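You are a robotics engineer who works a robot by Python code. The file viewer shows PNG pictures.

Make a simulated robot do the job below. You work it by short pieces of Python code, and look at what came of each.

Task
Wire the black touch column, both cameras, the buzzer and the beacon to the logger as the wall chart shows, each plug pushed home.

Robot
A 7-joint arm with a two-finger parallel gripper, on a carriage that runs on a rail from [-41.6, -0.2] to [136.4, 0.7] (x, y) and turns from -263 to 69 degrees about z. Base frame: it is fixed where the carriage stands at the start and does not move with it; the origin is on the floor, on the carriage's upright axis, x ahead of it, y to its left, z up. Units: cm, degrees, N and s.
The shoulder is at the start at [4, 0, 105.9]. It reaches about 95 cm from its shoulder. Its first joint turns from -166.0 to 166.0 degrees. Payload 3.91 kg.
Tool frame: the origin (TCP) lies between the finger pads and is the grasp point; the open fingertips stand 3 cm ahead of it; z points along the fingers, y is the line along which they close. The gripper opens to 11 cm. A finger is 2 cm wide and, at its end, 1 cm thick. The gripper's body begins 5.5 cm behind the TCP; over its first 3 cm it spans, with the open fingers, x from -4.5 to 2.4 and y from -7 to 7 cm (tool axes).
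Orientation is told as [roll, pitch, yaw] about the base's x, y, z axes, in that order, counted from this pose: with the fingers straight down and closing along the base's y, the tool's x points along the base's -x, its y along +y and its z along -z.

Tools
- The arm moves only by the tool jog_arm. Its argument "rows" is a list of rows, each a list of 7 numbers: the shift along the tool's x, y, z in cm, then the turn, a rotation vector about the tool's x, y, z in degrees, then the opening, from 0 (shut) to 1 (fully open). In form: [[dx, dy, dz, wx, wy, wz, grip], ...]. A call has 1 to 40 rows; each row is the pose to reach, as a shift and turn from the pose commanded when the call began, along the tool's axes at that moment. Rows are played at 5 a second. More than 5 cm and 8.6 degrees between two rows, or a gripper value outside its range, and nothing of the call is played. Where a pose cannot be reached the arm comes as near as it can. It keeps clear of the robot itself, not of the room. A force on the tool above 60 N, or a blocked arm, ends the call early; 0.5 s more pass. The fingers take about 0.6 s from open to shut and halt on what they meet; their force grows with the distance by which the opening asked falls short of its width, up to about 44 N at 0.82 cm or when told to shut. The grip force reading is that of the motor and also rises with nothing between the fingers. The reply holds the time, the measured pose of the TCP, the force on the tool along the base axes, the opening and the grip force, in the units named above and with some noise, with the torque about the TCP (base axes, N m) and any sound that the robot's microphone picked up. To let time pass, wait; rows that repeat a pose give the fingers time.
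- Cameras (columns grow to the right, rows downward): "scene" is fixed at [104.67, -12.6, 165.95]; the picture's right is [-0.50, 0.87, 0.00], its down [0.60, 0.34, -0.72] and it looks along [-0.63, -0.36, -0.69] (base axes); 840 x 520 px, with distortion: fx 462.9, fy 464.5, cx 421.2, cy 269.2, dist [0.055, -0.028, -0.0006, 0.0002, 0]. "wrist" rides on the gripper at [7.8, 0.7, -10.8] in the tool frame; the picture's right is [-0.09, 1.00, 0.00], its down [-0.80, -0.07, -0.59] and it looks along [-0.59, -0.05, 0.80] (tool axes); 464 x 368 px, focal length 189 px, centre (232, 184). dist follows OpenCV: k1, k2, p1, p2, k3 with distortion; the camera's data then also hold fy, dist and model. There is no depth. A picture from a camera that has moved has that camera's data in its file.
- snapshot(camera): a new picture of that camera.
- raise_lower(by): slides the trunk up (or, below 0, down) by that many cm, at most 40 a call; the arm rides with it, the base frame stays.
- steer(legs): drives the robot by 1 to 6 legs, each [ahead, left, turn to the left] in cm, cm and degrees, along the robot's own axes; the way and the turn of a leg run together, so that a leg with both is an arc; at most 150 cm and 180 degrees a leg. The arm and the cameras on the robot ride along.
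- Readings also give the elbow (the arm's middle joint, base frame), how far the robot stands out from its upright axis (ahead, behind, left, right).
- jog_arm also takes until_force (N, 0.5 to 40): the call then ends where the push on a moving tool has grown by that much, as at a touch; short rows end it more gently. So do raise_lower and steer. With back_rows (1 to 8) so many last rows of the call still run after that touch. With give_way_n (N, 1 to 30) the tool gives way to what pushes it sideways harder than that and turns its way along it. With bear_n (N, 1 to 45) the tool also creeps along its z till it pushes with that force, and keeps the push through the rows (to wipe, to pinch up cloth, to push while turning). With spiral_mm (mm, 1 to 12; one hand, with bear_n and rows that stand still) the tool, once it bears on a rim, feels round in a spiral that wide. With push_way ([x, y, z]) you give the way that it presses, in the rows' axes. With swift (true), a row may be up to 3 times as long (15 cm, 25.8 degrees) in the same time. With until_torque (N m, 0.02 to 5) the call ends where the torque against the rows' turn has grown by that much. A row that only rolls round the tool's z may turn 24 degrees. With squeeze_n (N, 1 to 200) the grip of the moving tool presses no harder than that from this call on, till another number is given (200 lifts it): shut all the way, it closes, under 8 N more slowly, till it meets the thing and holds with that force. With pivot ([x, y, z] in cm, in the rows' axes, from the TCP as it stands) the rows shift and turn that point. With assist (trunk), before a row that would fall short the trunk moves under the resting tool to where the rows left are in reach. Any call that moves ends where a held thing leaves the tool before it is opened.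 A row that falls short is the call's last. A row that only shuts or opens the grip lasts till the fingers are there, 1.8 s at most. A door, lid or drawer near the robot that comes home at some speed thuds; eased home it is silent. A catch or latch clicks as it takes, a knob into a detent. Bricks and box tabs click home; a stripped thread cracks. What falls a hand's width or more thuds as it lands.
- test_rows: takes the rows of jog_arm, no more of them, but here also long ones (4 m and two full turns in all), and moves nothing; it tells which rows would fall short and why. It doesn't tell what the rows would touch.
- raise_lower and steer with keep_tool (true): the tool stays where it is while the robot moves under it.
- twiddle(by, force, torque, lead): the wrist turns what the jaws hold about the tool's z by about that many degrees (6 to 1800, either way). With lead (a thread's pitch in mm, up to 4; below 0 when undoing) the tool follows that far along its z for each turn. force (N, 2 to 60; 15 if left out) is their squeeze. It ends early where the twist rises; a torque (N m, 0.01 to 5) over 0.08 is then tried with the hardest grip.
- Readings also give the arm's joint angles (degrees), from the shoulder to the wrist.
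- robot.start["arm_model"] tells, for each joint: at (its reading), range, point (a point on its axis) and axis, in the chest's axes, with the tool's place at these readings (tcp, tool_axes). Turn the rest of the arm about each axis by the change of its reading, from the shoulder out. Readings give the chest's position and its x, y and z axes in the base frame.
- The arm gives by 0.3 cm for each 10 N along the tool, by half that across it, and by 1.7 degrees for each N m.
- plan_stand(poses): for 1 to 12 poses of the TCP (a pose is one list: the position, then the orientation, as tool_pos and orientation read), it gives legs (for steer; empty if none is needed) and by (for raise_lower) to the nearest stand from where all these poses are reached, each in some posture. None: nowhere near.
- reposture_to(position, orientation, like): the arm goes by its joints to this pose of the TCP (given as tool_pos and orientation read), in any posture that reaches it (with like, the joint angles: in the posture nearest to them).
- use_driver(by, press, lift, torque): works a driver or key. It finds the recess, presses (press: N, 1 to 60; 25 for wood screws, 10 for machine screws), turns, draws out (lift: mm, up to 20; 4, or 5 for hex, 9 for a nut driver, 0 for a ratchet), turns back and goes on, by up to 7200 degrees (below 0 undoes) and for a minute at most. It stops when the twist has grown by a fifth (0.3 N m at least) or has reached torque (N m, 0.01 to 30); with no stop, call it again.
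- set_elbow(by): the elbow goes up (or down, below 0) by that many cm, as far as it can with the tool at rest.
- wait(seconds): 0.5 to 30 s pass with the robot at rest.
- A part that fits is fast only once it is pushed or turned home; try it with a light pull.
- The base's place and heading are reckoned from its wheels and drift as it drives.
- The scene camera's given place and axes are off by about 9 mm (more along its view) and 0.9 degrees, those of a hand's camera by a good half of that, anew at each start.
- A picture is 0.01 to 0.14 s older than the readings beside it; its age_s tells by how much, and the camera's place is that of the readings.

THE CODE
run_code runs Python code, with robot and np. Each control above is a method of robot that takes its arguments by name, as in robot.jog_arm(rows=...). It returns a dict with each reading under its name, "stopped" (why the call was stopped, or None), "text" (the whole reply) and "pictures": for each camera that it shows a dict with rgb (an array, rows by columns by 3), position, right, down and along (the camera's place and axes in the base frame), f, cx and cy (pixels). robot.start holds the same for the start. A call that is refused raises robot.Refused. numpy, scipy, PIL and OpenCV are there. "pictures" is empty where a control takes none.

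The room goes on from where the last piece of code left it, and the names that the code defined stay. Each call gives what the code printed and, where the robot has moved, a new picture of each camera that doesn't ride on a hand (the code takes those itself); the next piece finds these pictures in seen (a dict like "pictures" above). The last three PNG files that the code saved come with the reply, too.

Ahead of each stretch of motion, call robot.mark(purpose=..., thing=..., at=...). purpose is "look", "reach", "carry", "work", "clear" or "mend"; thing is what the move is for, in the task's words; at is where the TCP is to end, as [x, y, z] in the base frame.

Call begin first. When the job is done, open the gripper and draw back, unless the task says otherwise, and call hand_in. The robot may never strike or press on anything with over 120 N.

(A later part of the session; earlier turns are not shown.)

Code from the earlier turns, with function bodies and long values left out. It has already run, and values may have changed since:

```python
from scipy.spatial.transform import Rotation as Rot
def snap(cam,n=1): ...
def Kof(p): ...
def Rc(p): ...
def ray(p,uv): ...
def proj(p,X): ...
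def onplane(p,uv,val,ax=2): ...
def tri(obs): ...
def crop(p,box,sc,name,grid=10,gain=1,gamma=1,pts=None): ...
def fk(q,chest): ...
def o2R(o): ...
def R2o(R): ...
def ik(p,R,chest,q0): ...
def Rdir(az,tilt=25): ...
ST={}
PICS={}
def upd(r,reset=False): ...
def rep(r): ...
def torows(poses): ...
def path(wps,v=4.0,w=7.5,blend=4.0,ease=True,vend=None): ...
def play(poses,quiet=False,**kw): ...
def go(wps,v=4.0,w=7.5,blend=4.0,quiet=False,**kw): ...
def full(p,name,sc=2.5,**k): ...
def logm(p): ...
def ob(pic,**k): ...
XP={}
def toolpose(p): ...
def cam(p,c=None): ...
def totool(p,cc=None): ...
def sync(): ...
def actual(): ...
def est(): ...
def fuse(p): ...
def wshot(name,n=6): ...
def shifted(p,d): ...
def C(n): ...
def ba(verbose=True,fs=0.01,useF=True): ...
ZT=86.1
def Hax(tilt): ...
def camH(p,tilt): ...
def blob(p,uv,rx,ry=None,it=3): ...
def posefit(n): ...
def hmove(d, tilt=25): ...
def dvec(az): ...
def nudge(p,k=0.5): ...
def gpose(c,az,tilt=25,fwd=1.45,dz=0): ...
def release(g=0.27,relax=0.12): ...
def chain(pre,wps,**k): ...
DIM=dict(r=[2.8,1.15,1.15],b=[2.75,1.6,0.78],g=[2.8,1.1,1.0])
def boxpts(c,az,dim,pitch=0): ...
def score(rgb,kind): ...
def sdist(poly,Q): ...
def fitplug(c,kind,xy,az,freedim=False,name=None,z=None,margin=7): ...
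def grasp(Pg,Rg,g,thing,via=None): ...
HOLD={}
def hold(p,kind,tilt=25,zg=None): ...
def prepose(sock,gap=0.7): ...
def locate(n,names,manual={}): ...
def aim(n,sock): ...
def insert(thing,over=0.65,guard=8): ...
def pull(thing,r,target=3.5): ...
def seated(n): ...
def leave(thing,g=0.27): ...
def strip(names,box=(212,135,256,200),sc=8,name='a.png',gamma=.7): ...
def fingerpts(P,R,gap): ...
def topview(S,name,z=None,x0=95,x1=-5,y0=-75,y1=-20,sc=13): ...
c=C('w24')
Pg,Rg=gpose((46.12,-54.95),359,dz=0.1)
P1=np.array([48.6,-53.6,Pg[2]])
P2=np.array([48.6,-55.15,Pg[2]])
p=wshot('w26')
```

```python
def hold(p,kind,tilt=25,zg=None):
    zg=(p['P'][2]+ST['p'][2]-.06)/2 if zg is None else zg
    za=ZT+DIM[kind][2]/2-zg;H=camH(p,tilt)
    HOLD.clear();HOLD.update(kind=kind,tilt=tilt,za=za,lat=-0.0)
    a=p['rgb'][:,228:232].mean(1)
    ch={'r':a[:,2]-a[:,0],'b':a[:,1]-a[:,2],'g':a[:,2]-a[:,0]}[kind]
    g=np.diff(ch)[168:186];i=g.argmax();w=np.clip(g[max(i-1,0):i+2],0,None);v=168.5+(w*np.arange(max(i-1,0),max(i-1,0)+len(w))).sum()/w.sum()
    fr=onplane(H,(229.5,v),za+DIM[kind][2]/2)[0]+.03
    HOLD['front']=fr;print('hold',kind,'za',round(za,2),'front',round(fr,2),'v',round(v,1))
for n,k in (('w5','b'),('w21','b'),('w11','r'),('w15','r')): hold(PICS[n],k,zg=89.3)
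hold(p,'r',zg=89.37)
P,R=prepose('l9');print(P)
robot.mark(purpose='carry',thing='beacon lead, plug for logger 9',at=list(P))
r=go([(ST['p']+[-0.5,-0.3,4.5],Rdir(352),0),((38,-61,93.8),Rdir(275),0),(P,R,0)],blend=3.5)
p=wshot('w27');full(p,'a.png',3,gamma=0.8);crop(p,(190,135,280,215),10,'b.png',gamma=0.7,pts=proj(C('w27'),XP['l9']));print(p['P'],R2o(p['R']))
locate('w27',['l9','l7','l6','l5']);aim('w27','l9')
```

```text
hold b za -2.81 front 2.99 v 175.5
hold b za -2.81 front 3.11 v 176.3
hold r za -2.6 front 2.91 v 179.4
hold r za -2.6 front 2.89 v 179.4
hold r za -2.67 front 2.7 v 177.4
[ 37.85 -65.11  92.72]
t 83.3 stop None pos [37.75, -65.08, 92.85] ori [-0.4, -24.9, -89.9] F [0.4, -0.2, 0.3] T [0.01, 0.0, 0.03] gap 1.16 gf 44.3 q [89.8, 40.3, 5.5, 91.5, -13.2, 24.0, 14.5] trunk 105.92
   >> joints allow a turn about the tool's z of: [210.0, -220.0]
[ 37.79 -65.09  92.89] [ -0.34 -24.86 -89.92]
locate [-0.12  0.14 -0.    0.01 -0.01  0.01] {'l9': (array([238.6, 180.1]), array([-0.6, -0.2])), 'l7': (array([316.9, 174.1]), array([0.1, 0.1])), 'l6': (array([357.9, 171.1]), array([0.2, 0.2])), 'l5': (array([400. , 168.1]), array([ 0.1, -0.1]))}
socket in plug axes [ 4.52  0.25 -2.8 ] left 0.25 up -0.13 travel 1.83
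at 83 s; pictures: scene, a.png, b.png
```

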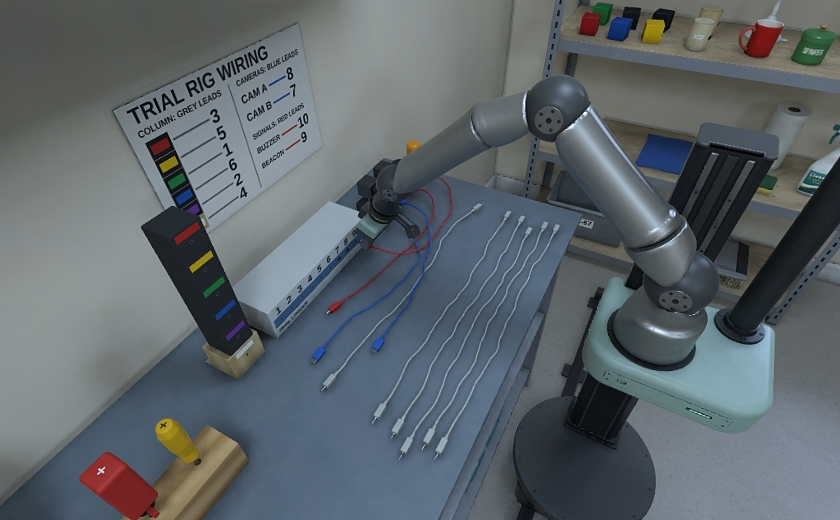

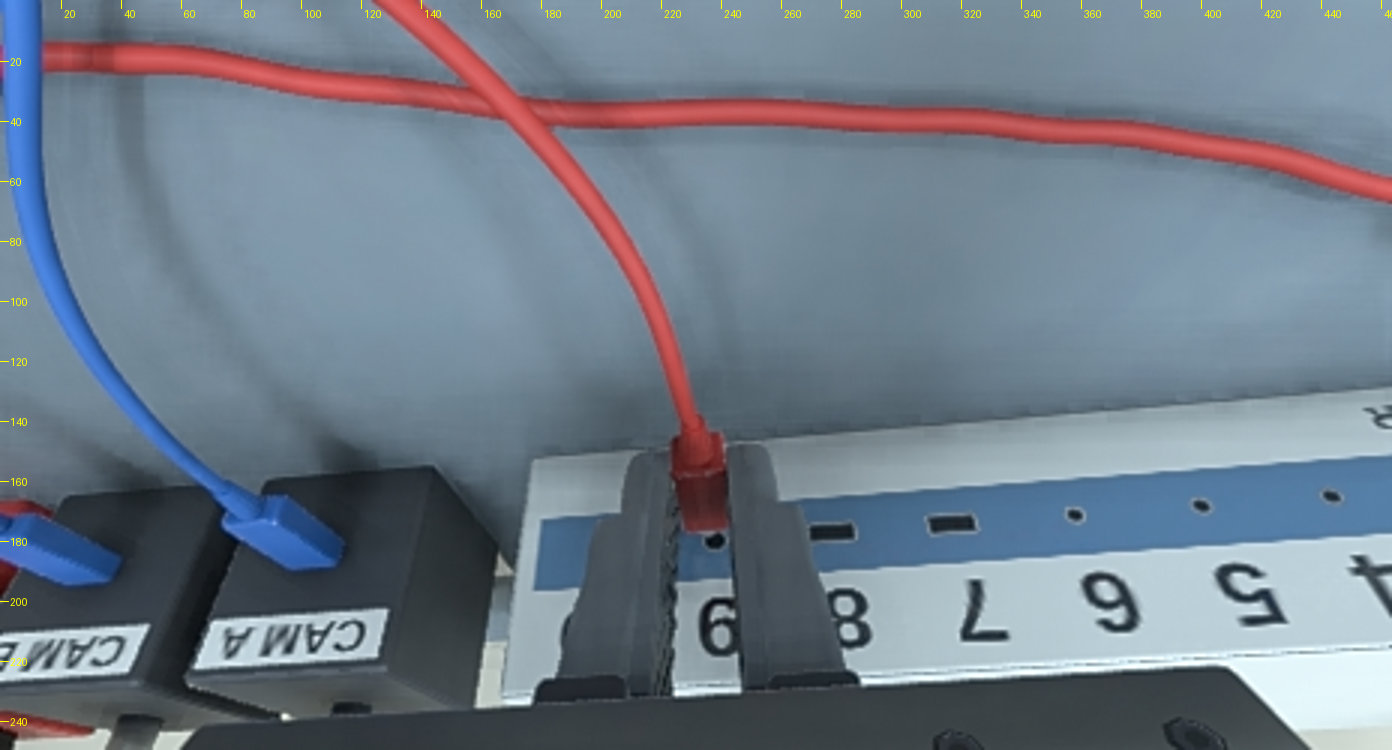

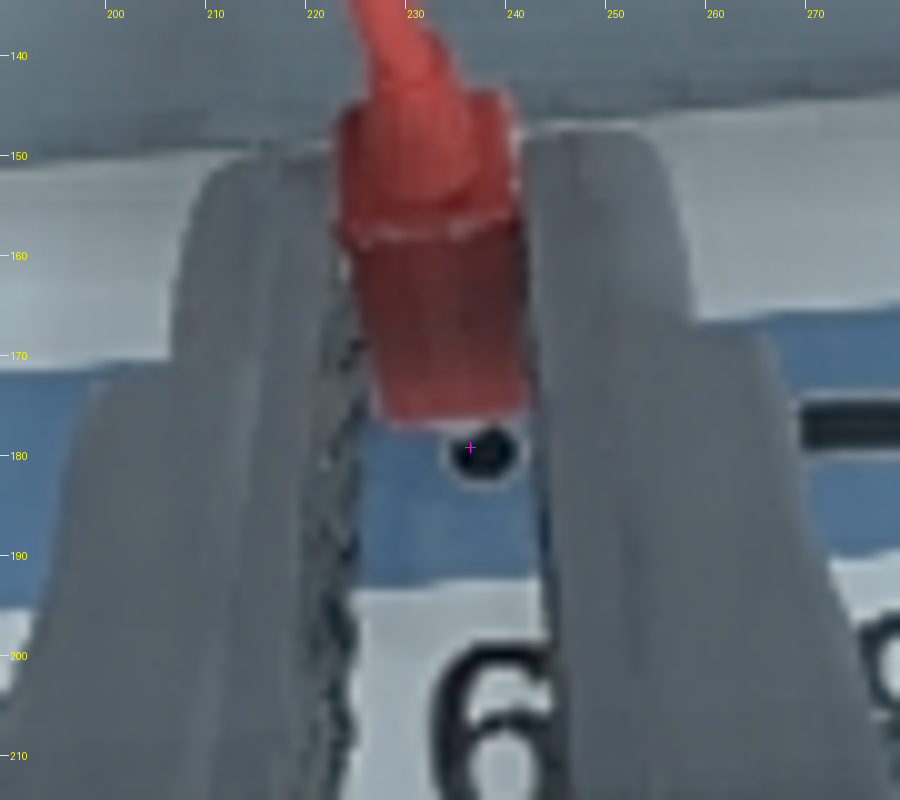

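```python
locate('w27',['l7','l6','l5'],dict(l9=(237.8,179.7)));aim('w27','l9')
HOLD['lat']=-0.02
r=insert('beacon lead, plug into logger 9')
if 'snap' in r['text']: r=pull('beacon lead at logger 9',r,4.5)
p=seated('w28');print(p['P']-PICS['w27']['P'])
S1=snap('scene',6);topview(S1,'a.png')
```

```text
locate [-0.08  0.09 -0.01  0.01  0.02  0.02] {'l7': (array([316.9, 174.1]), array([-0.1, -0. ])), 'l6': (array([357.9, 171.1]), array([0.1, 0.1])), 'l5': (array([400. , 168.1]), array([ 0.1, -0.2])), 'l9': (array([237.8, 179.7]), array([-0.3,  0.1]))}
socket in plug axes [ 4.47  0.18 -2.82] left 0.18 up -0.15 travel 1.77
t 85.3 stop stopped in row 7: the force on the tool changed by as much as was asked; the commanded pose now lies on the row's line, as far along as the tool got pos [38.05, -66.07, 92.68] ori [0.4, -25.4, -90.1] F [-0.2, -1.8, 2.6] T [-0.15, 0.0, -0.01] gap 1.16 gf 43.6 q [90.3, 41.6, 6.1, 89.4, -12.7, 24.2, 13.8] trunk 105.92
   >> joints allow a turn about the tool's z of: [210.0, -220.0]
   >> stopped in row 7: the force on the tool changed by as much as was asked; the commanded pose now lies on the row's line, as far along as the tool got
stopped at the mouth
[ 0.23 -1.01 -0.15]
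at 85 s; pictures: scene, b.png, a.png
```

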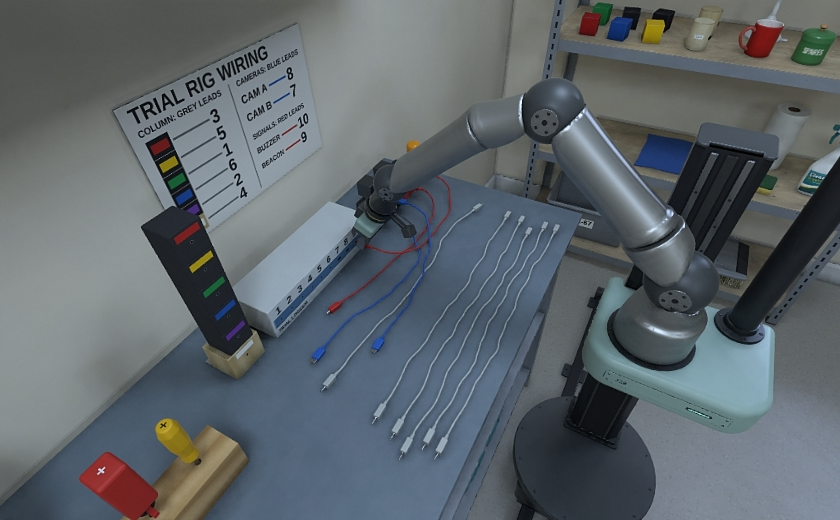

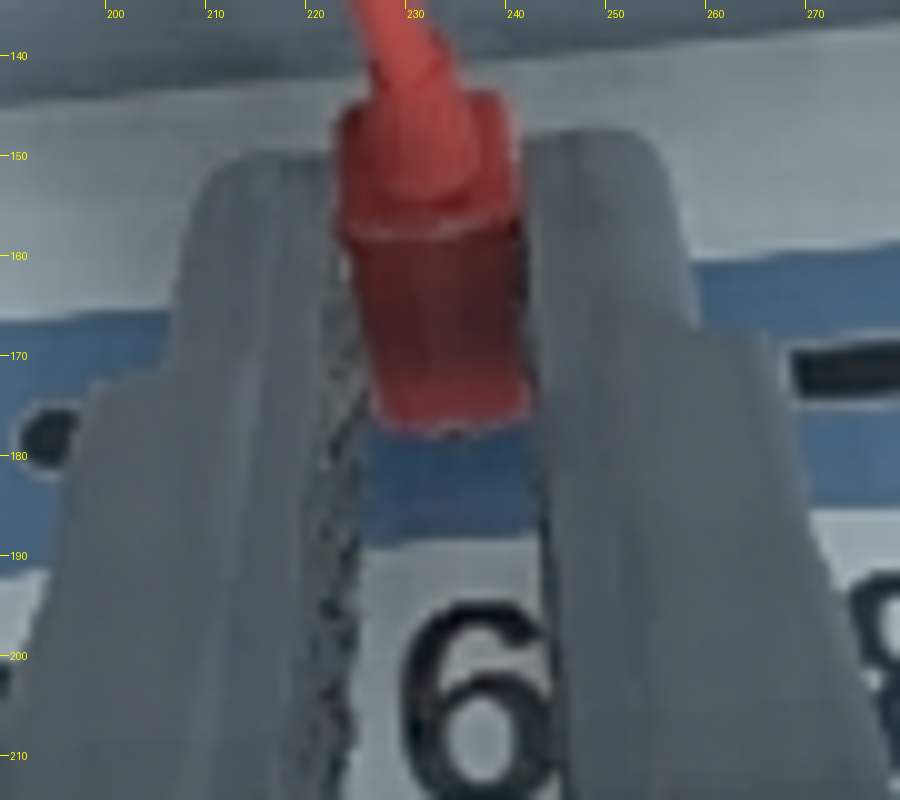

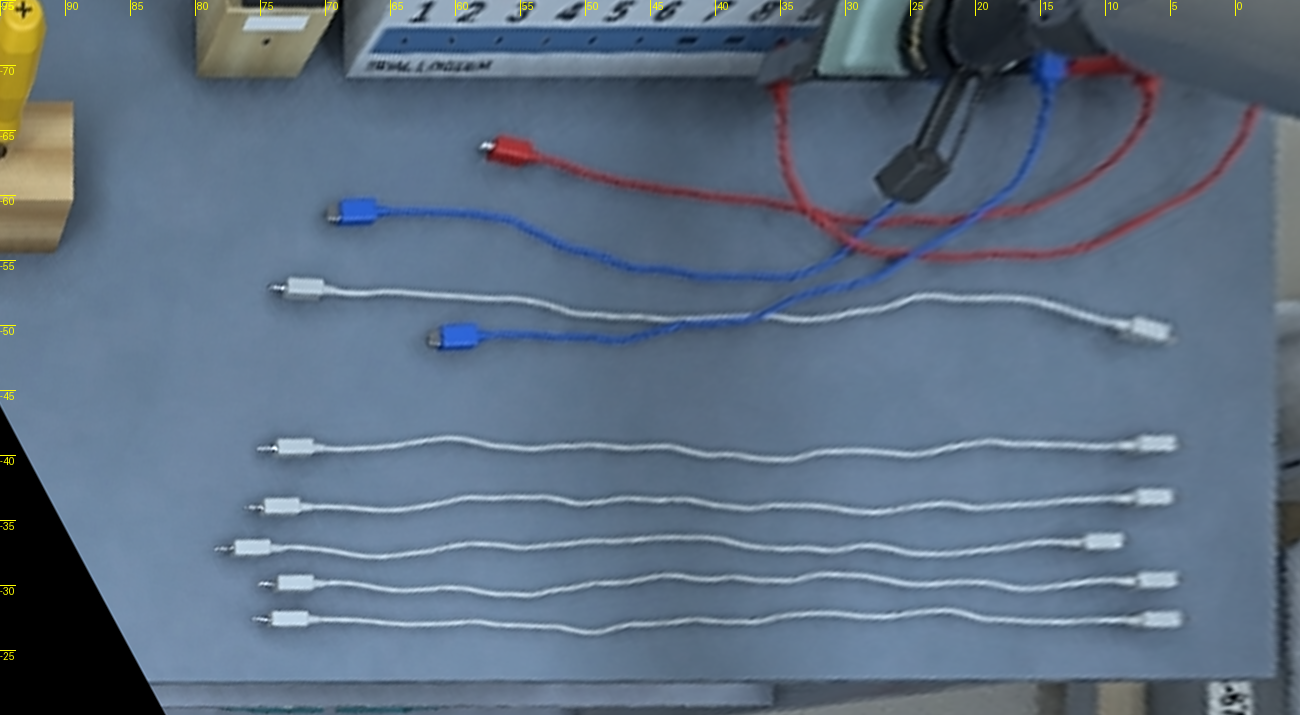

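```python
locate('w28',['l7','l6','l5']);aim('w28','l9')
H=camH(p,25);print(proj(C('w28'),XP['l9']),onplane(H,(235,175.3),HOLD['s'][0],0))
print(p['P'],R2o(p['R']))
```

```text
locate [-0.13 -0.   -0.05  0.    0.02  0.  ] {'l7': (array([318.8, 168. ]), array([-0.3,  0. ])), 'l6': (array([362.2, 164.4]), array([0. , 0.1])), 'l5': (array([406.8, 160.6]), array([ 0. , -0.2]))}
socket in plug axes [ 3.34 -0.07 -2.65] left -0.05 up 0.02 travel 0.64
[234.25 175.11] [ 3.34 -0.   -2.62]
[ 38.02 -66.1   92.74] [  0.46 -25.35 -90.14]
at 85 s; pictures: none, as the robot has not moved
```

```python
ST['p'],ST['R']=posefit('w28')
P1=ST['p']+[0,0,0.05];R=ST['R'];fw=np.array([0,-1.,0])
robot.mark(purpose='work',thing='beacon lead, plug into logger 9',at=list(P1+fw*.64))
r=play([(P1+fw*d,R,0) for d in np.linspace(0,1.25,9)[1:]],until_force=26)
if 'snap' in r['text']: r=pull('beacon lead at logger 9',r,4.5)
p=seated('w29');print(p['P']-PICS['w27']['P'])
```

```text
t 87.2 stop None pos [38.01, -66.82, 92.74] ori [0.2, -24.7, -90.1] F [0.3, 14.5, 5.9] T [0.11, 0.04, 0.03] gap 1.16 gf 44.0 q [90.4, 42.9, 6.4, 86.8, -12.4, 26.4, 13.3] trunk 105.85
   >> joints allow a turn about the tool's z of: [210.0, -220.0]
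   >> heard: snap
t 88.3 stop None pos [38.0, -66.78, 92.69] ori [0.4, -25.4, -90.1] F [-1.2, -2.7, 2.9] T [-0.14, 0.04, 0.03] gap 1.16 gf 43.4 q [90.2, 42.4, 6.0, 88.0, -12.5, 24.7, 13.6] trunk 105.79
   >> mean force: [-0.47, -2.83, 2.88]
   >> joints allow a turn about the tool's z of: [210.0, -220.0]
[ 0.26 -1.64 -0.21]
at 88 s; pictures: scene, b.png
```

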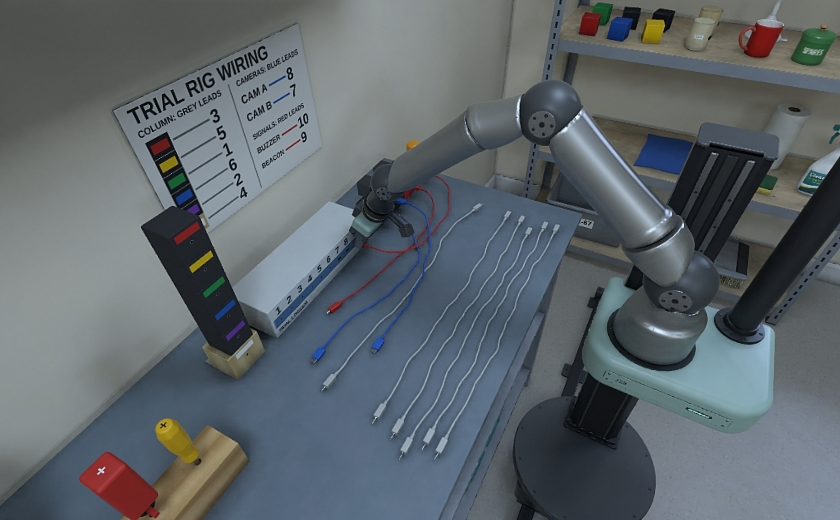

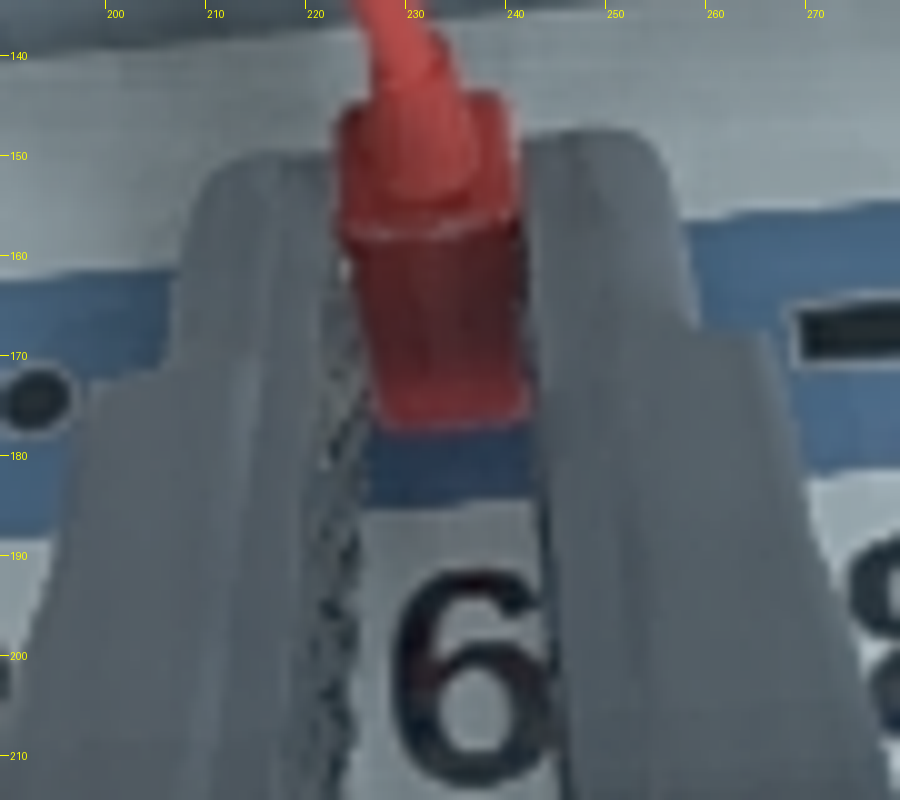

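```python
w=leave('beacon lead at logger 9',0.22)
Pg,Rg=gpose((56.1,-63.4),348,dz=0.05)
robot.mark(purpose='reach',thing='buzzer lead, plug for logger 10',at=list(Pg+[-0.5,0.3,2.8]))
r=go([(w[0]+[0,0.5,1],w[1],w[2]),((49,-61.5,96),Rdir(325),0.27),(Pg+[-0.5,0.3,2.8],Rg,0.27)],blend=4)
p=wshot('w30');nudge(p)
c=C('w30');full(p,'a.png',3,gamma=.8)
x=fitplug(c,'r',(56.1,-63.4),348,name='b.png')
```

```text
t 92.4 stop None pos [54.35, -62.6, 92.22] ori [0.3, -24.5, -12.2] F [0.7, 0.5, -0.6] T [-0.02, 0.03, 0.02] gap 2.89 gf 0.0 q [103.8, 56.3, 44.0, 77.1, -17.7, 46.5, -55.5] trunk 105.8
   >> joints allow a turn about the tool's z of: [270.0, -140.0]
cmd offset [0.25 0.15 0.06] [ 0.41  0.42 -0.12]
plug fit [ 56.21 -63.37 347.74   2.7    1.18   1.2 ] rms 0.146
at 92 s; pictures: scene, a.png, b.png
```

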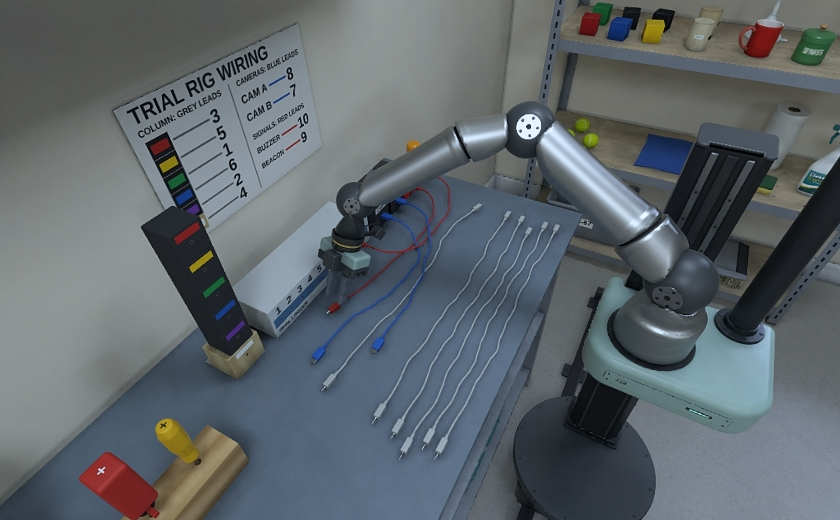

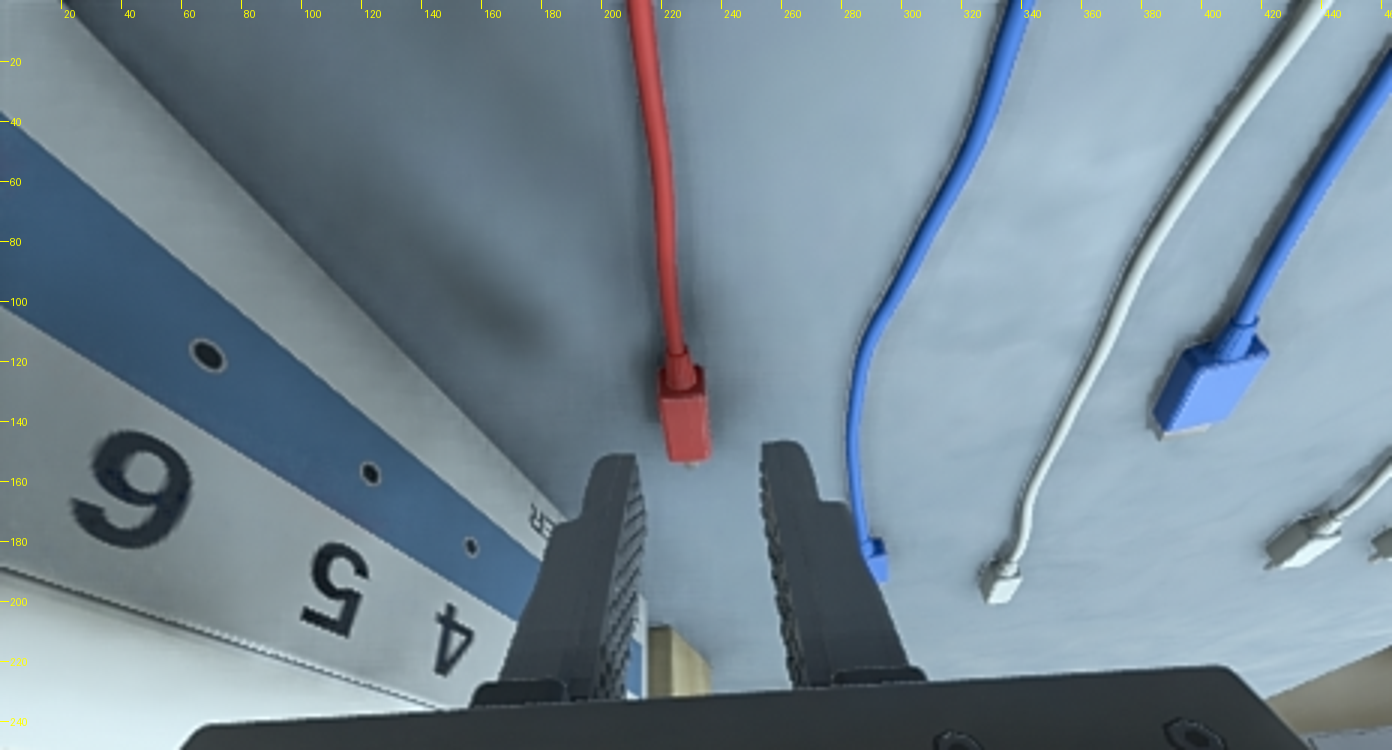

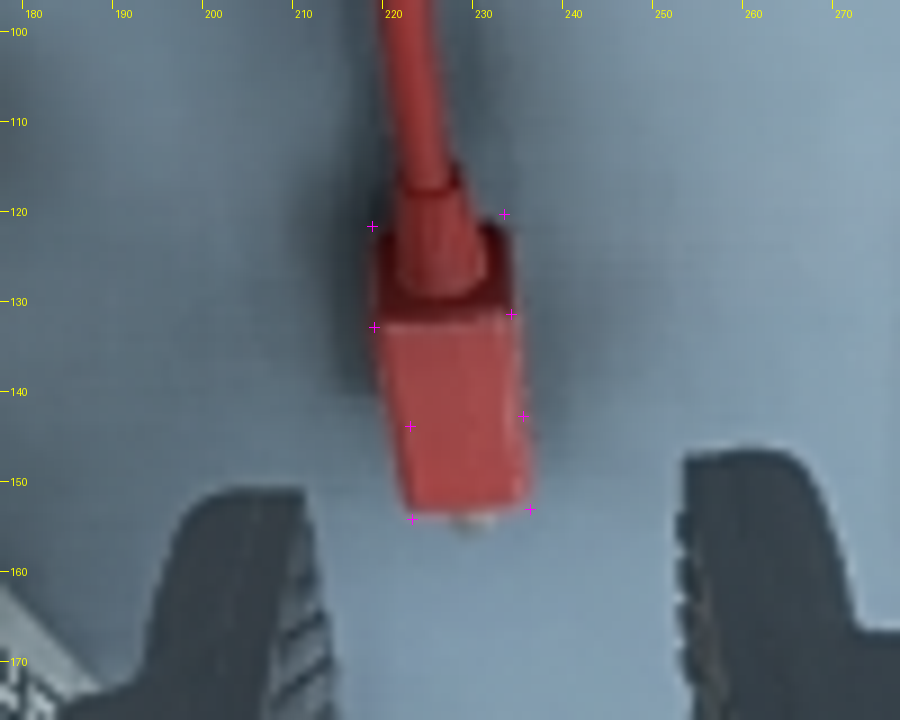

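```python
import time
ob('w24',l6=(41.83,180.43),l5=(76.45,197.75),l4=(101.42,210.06),l3=(119.82,219.84),l2=(134.68,226.68))
ob('w30',l6=blob(p,(69,118),9),l5=blob(p,(123,157.3),6),l4=blob(p,(156.7,182),5))
ob('w27',l4=blob(PICS['w27'],(443.5,165),6))
t0=time.time();ba(['l%d'%i for i in range(1,11)]+['camA','camB','buzzer','beacon']);print(time.time()-t0)
x=fitplug(C('w30'),'r',(56.1,-63.4),348)
ST['R']=Rot.from_matrix([ST['R'],p['R']]).mean().as_matrix()
Pg,Rg=gpose(x[:2],x[2],dz=0.05)
r=grasp(Pg,Rg,0.27,'buzzer lead, plug for logger 10')
p=wshot('w31');hold(p,'r');print(p['P'],R2o(p['R']))
assert 1.1<r['finger_gap']<1.25 and not r['stopped']
P,R=prepose('l10');print(P)
robot.mark(purpose='carry',thing='buzzer lead, plug for logger 10',at=list(P))
r=go([(ST['p']+[-1.5,2,6],Rdir(340),0),((38,-60,98),Rdir(280),0),(P+[0,0.6,3.0],R,0),(P,R,0)],blend=3.5)
p=wshot('w32');full(p,'a.png',3,gamma=0.8);crop(p,(190,135,280,215),10,'b.png',gamma=0.7,pts=proj(C('w32'),XP['l10']));print(p['P'],R2o(p['R']))
```

```text
{'dt': array([-0.07, -0.23,  1.58]), 'dr': array([-0.26, -0.26,  0.17]), 'st': array([ 0.22,  0.4 , -1.97]), 'sr': array([-0.94, -0.06,  1.49])} k% [-0.15 -0.23 -0.25 -0.  ] fing [0.93 2.85 0.04] 
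sd [0.03 0.07 0.08 0.11 0.1  0.08] rms 0.17036632808933871 cost 49.79641363319587 cam in tool [ 7.05  0.57 -9.39]
big [(('s0', 'camB'), array([ 0.5, -0.7]))] fres 0.8361013814903799
{'w22': array([-0.03,  0.03,  0.01,  0.  , -0.01,  0.  ]), 'w24': array([-0.02,  0.01, -0.01,  0.  , -0.01, -0.  ]), 'w27': array([ 0.06,  0.06,  0.01,  0.  , -0.  ,  0.02]), 'w28': array([-0.02, -0.01, -0.01,  0.  ,  0.  , -0.01]), 'w3': array([ 0.06, -0.06,  0.03,  0.03,  0.05,  0.11]), 'w30': array([-0.07, -0.05, -0.  , -0.  ,  0.01, -0.  ]), 'w4': array([-0.05, -0.08,  0.  , -0.  , -0.03, -0.01]), 'w6': array([ 0.01,  0.07,  0.08, -0.02, -0.03, -0.04])}
beacon [  2.18 -69.7   89.55] [0.06 0.07 0.1 ]
buzzer [  9.89 -69.69  89.54] [0.05 0.07 0.09]
camA [ 25.28 -69.71  89.49] [0.05 0.06 0.09]
camB [ 17.61 -69.72  89.5 ] [0.04 0.05 0.09]
l10 [ 34.49 -69.54  90.06] [0.08 0.11 0.1 ]
l2 [ 62.44 -69.4   90.07] [0.14 0.11 0.11]
l3 [ 58.92 -69.42  90.14] [0.13 0.11 0.11]
l4 [ 55.43 -69.41  90.1 ] [0.12 0.1  0.11]
l5 [ 51.97 -69.45  90.08] [0.1  0.1  0.11]
l6 [ 48.48 -69.46  90.09] [0.08 0.09 0.1 ]
l7 [ 44.99 -69.49  90.08] [0.07 0.11 0.11]
l8 [ 41.46 -69.49  90.08] [0.1  0.11 0.11]
l9 [ 38.   -69.55  90.06] [0.06 0.09 0.1 ]
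4.695264101028442
plug fit [ 56.14 -63.41 347.83   2.7    1.18   1.2 ] rms 0.145
t 94.8 stop None pos [54.58, -62.95, 89.11] ori [0.4, -25.2, -12.4] F [-0.2, -0.7, -1.0] T [0.01, -0.02, -0.01] gap 1.18 gf 43.8 q [103.2, 59.1, 43.1, 76.8, -18.1, 43.7, -56.3] trunk 105.8
   >> mean force: [-0.05, 0.21, -0.08]
   >> joints allow a turn about the tool's z of: [270.0, -140.0]
hold r za -2.54 front 2.86 v 179.6
[ 54.61 -63.    89.19] [  0.37 -25.22 -12.39]
[ 34.49 -65.04  92.6 ]
t 98.2 stop None pos [34.44, -65.04, 92.37] ori [0.3, -24.8, -89.7] F [-0.2, 0.1, -0.6] T [0.01, -0.02, 0.01] gap 1.18 gf 44.0 q [94.2, 40.5, 6.6, 92.0, -9.7, 23.1, 7.6] trunk 105.81
   >> joints allow a turn about the tool's z of: [220.0, -220.0]
[ 34.49 -65.05  92.36] [  0.29 -24.77 -89.73]
at 98 s; pictures: scene, a.png, b.png
```

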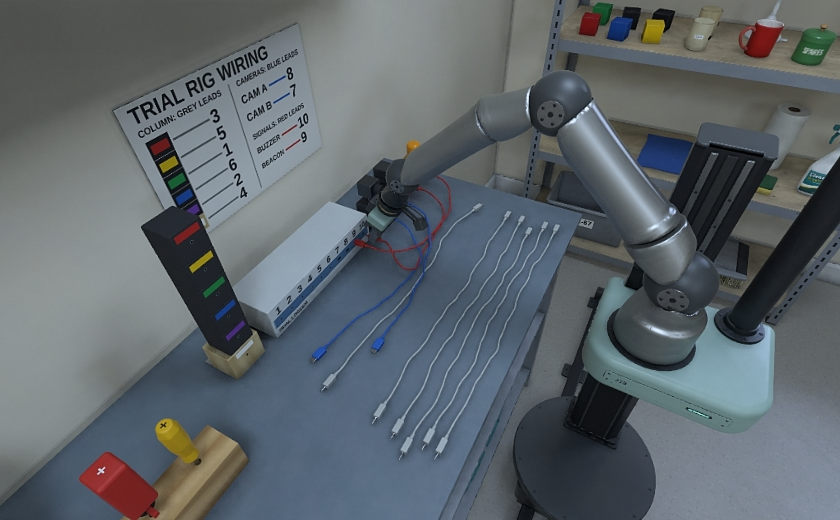

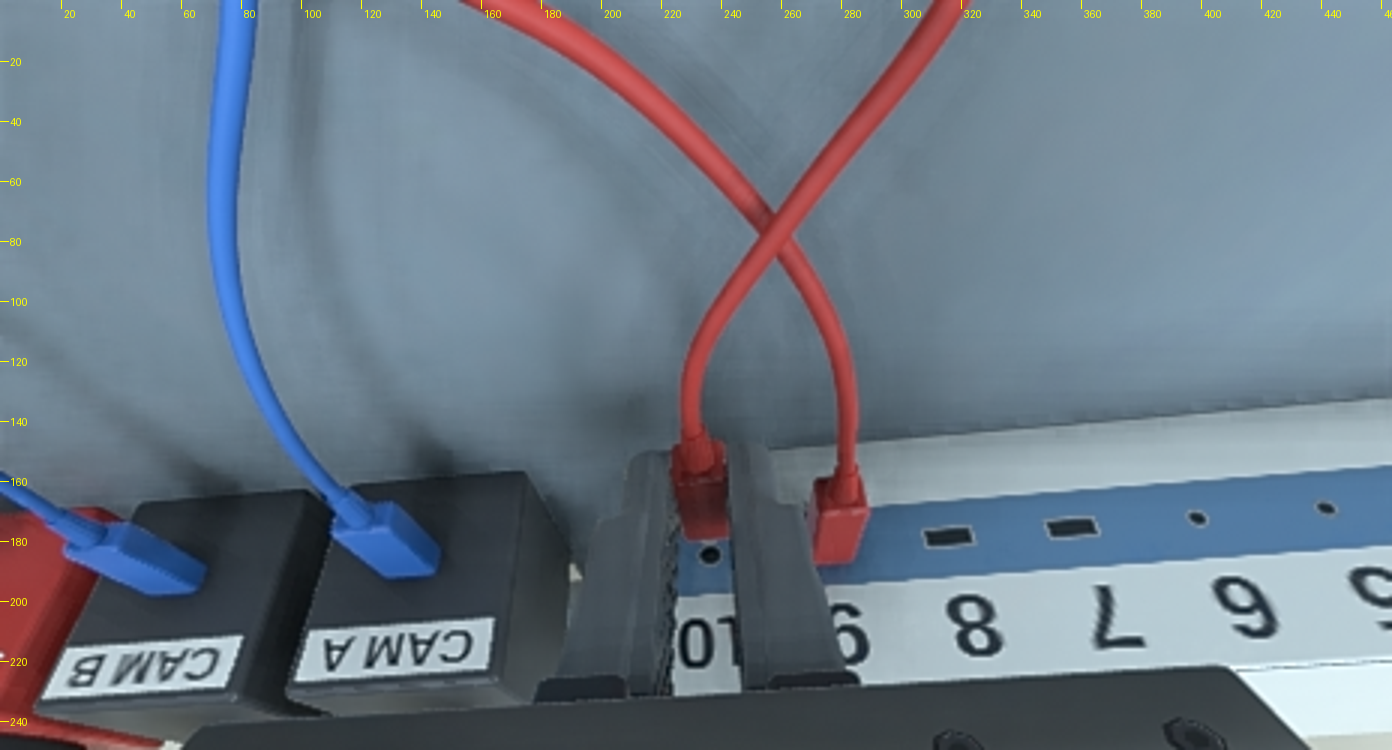

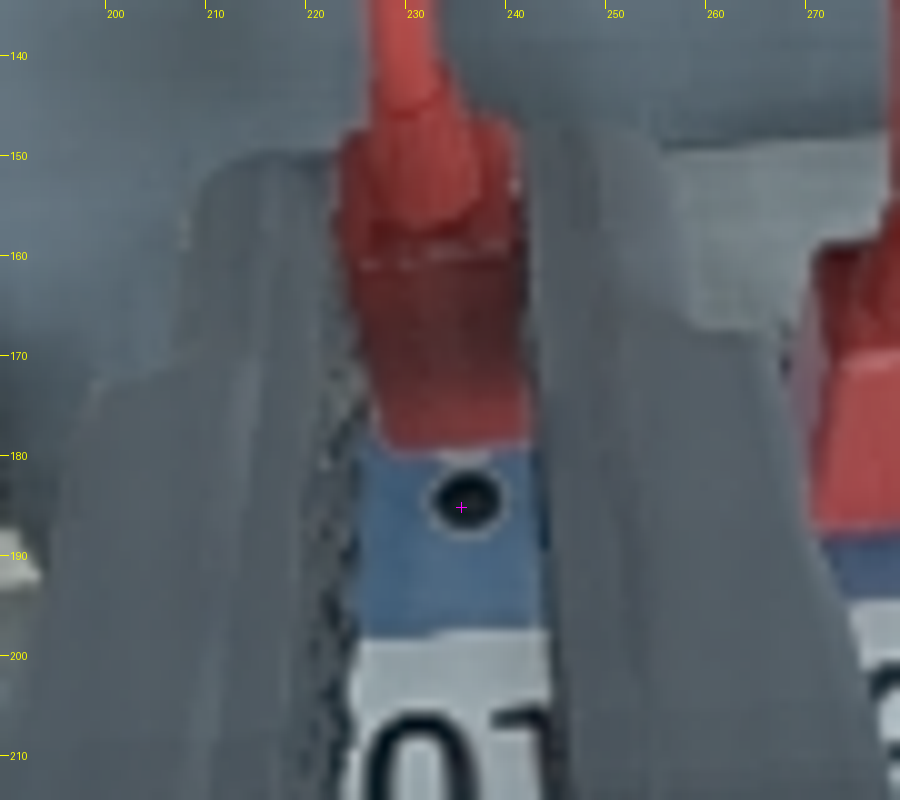

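```python
H=camH(p,25);print(onplane(H,(236,180.3),3.8,0),onplane(camH(PICS['w12'],25),(235,179.6),3.85,0))
locate('w32',['l8','l7','l6','l5'],dict(l10=(236.2,184.6)));HOLD['lat']=0.03;HOLD['za']-=0.03;aim('w32','l10')
r=insert('buzzer lead, plug into logger 10',guard=11)
if 'snap' in r['text']: r=pull('buzzer lead at logger 10',r,4.5)
p=seated('w33');print(p['P']-PICS['w32']['P'])
S1=snap('scene',6);topview(S1,'a.png')
```

```text
[ 3.8   0.04 -2.38] [ 3.85 -0.04 -2.48]
locate [-0.04  0.04  0.08 -0.   -0.03  0.  ] {'l8': (array([315.7, 178.5]), array([-0.3,  0.1])), 'l7': (array([356.7, 175.4]), array([0.2, 0. ])), 'l6': (array([398.7, 172.3]), array([ 0.2, -0. ])), 'l5': (array([441.6, 169. ]), array([-0. ,  0.1])), 'l10': (array([236.2, 184.6]), array([-0.2, -0.1]))}
socket in plug axes [ 4.54  0.01 -2.35] left -0.02 up 0.22 travel 1.68
t 101.6 stop None pos [34.46, -66.68, 92.47] ori [-0.1, -24.4, -90.0] F [-0.2, 16.3, 2.7] T [0.32, 0.02, 0.03] gap 1.18 gf 44.4 q [94.4, 42.9, 7.3, 87.1, -11.5, 26.1, 9.4] trunk 105.87
   >> joints allow a turn about the tool's z of: [210.0, -220.0]
   >> heard: snap
t 102.7 stop None pos [34.45, -66.63, 92.42] ori [0.1, -25.4, -90.2] F [2.3, -3.6, -0.7] T [-0.01, -0.05, 0.03] gap 1.18 gf 44.0 q [94.4, 42.4, 7.2, 88.5, -11.5, 24.2, 9.4] trunk 105.82
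   >> mean force: [1.46, -4.26, -1.35]
   >> joints allow a turn about the tool's z of: [210.0, -220.0]
[ 0.05 -1.65  0.09]
at 103 s; pictures: scene, b.png, a.png
```

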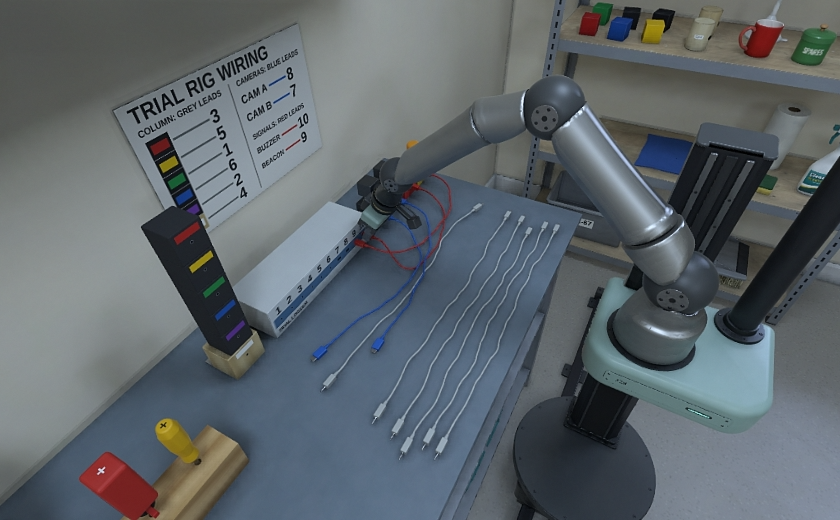

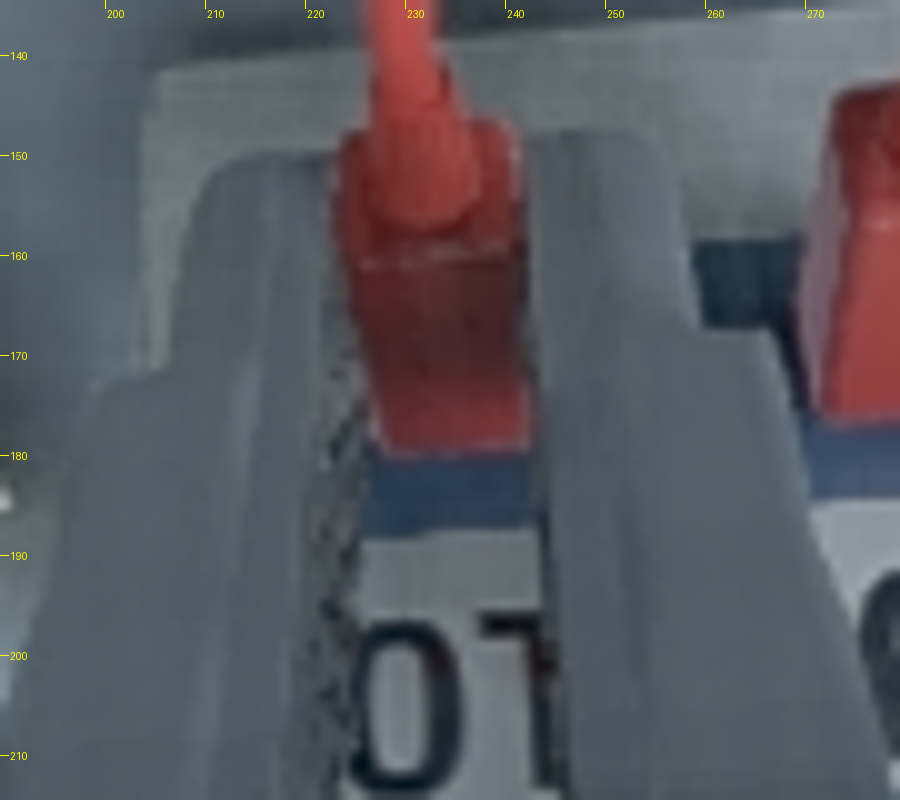

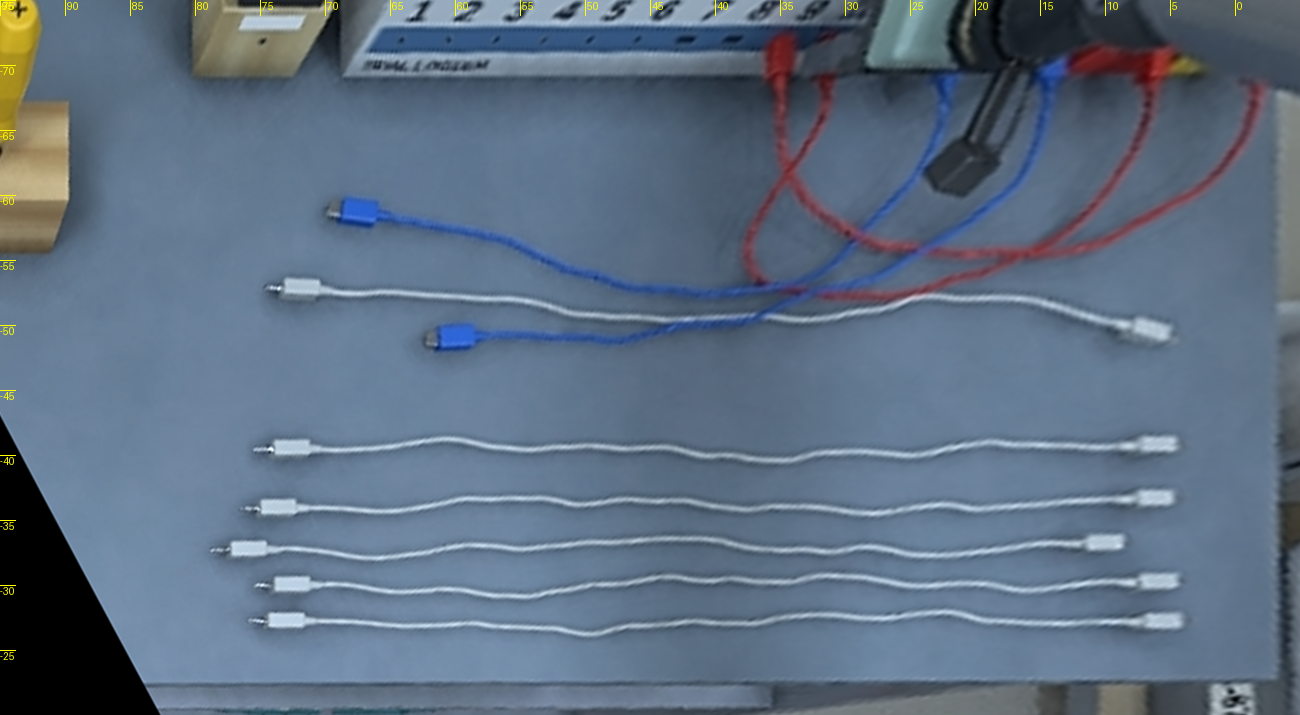

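```python
w=leave('buzzer lead at logger 10',0.2)
Pg,Rg=gpose((67.4,-58.7),356,dz=0.03)
robot.mark(purpose='reach',thing='CAM A lead, plug for logger 8',at=list(Pg+[-0.5,0,2.8]))
r=go([(w[0]+[0,0.5,1.5],w[1],w[2]),((56,-59,97),Rdir(335),0.3),(Pg+[-0.5,0,2.8],Rg,0.3)],blend=5)
p=wshot('w34');nudge(p,.7)
c=C('w34');full(p,'a.png',3,gamma=.8)
x=fitplug(c,'b',(67.4,-58.7),356,name='b.png')
```

```text
t 106.9 stop None pos [65.52, -58.52, 91.95] ori [0.1, -24.9, -3.6] F [-0.1, 0.6, -0.5] T [0.02, 0.0, 0.01] gap 3.29 gf 0.1 q [93.9, 57.2, 45.3, 76.7, -19.9, 45.5, -52.6] trunk 105.83
   >> joints allow a turn about the tool's z of: [270.0, -140.0]
cmd offset [ 0.1   0.08 -0.12] [0.02 0.05 0.36]
plug fit [ 67.71 -58.73 351.33   2.75   1.6    0.78] rms 0.199
at 107 s; pictures: scene, a.png, b.png
```

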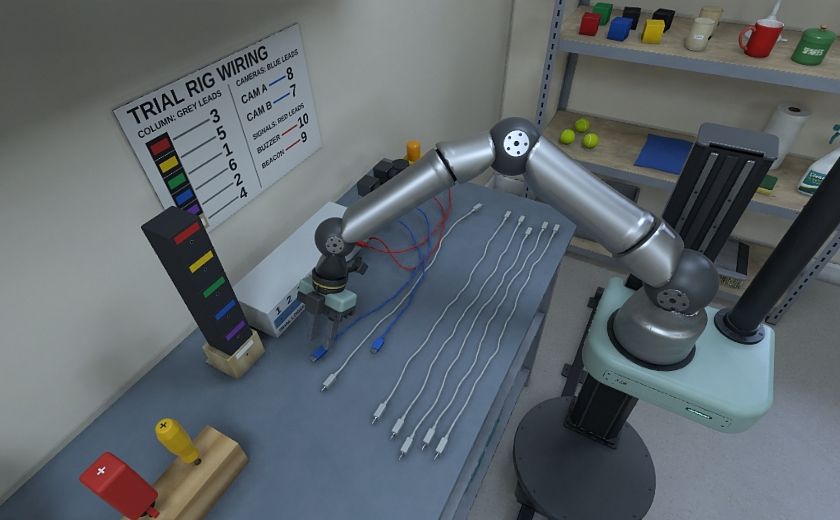

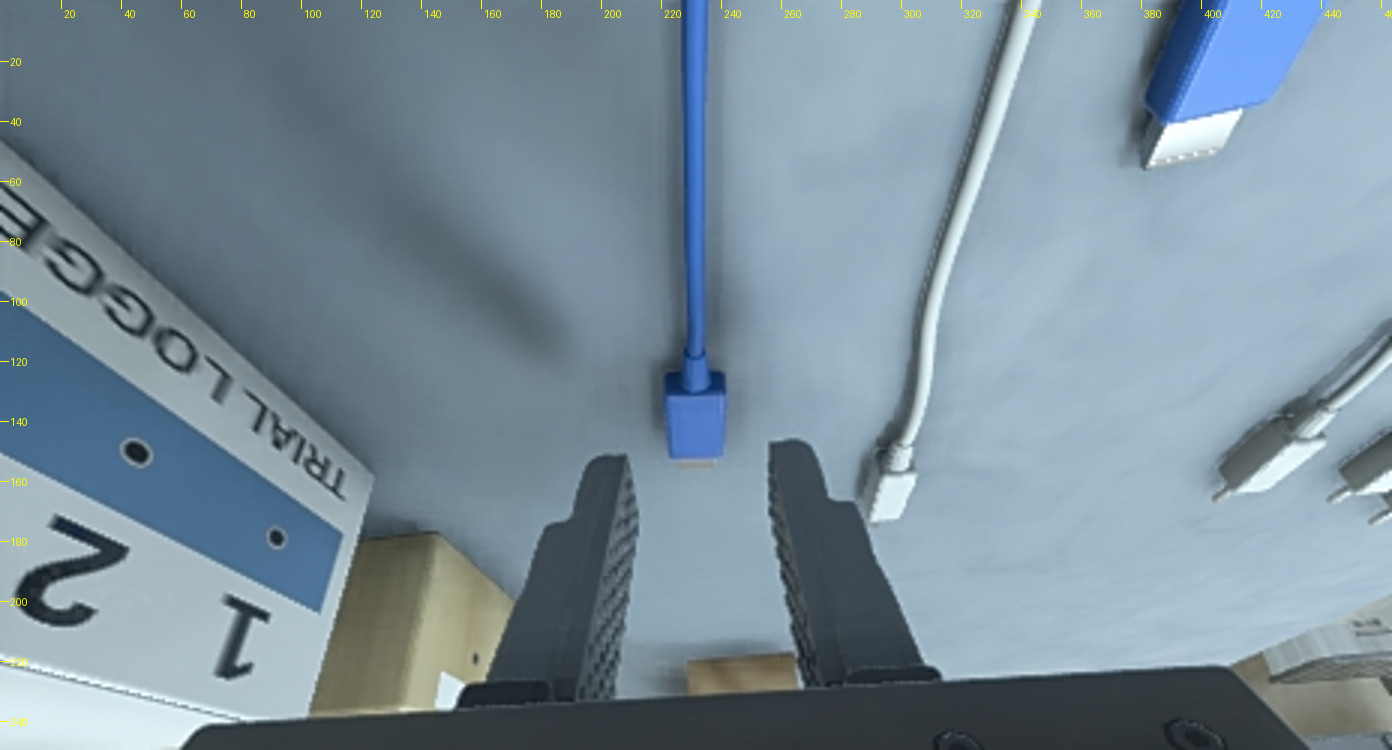

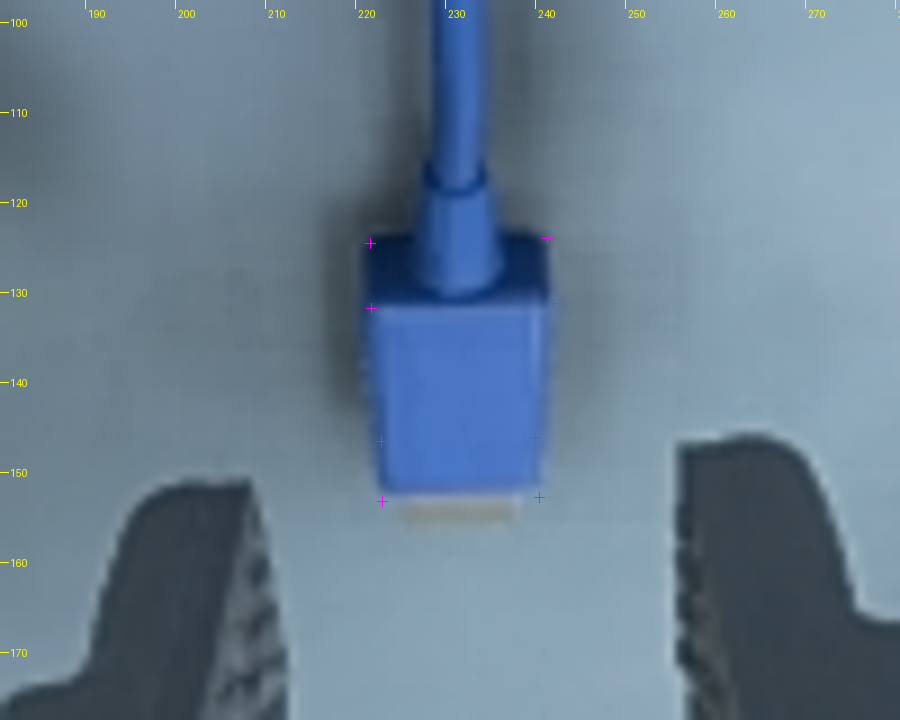

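```python
ob('w34',l2=blob(p,(45.3,150.3),8),l1=blob(p,(92.2,178.7),6),cw=(158.5,219.3))
Pg,Rg=gpose((67.6,-58.72),351.3,dz=0.03)
r=grasp(Pg,Rg,0.3,'CAM A lead, plug for logger 8')
p=wshot('w35');hold(p,'b');print(p['P'],R2o(p['R']))
assert 1.5<r['finger_gap']<1.65 and not r['stopped']
P,R=prepose('l8');print(P)
robot.mark(purpose='carry',thing='CAM A lead, plug for logger 8',at=list(P))
r=go([(ST['p']+[-2,0,4.5],Rdir(345),0),((44,-60,95),Rdir(280),0),(P+[0,1.2,0.8],R,0),(P,R,0)],blend=4)
p=wshot('w36');full(p,'a.png',3,gamma=0.8);crop(p,(190,135,280,215),10,'b.png',gamma=0.7,pts=proj(C('w36'),XP['l8']));print(p['P'],R2o(p['R']))
strip(['w5','w21','w35','w36'],name='c.png')
```

```text
t 109.2 stop None pos [66.05, -58.53, 89.27] ori [0.2, -25.1, -8.9] F [0.6, 0.6, 1.0] T [0.03, 0.01, 0.0] gap 1.58 gf 43.8 q [92.1, 57.9, 42.1, 78.4, -19.9, 40.2, -47.7] trunk 105.83
   >> mean force: [0.07, 0.25, 0.29]
   >> joints allow a turn about the tool's z of: [270.0, -150.0]
hold b za -2.81 front 3.03 v 175.6
[ 66.13 -58.5   89.32] [  0.22 -25.02  -8.88]
[ 41.46 -64.77  92.89]
t 112.7 stop None pos [41.44, -64.67, 92.78] ori [0.4, -25.1, -90.0] F [-0.3, 0.4, 1.4] T [-0.01, -0.02, 0.02] gap 1.58 gf 43.8 q [83.6, 40.1, 1.6, 91.8, -9.6, 23.5, 15.4] trunk 105.87
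   >> joints allow a turn about the tool's z of: [210.0, -230.0]
[ 41.42 -64.68  92.83] [  0.38 -25.02 -90.08]
at 113 s; pictures: scene, a.png, b.png, c.png
```

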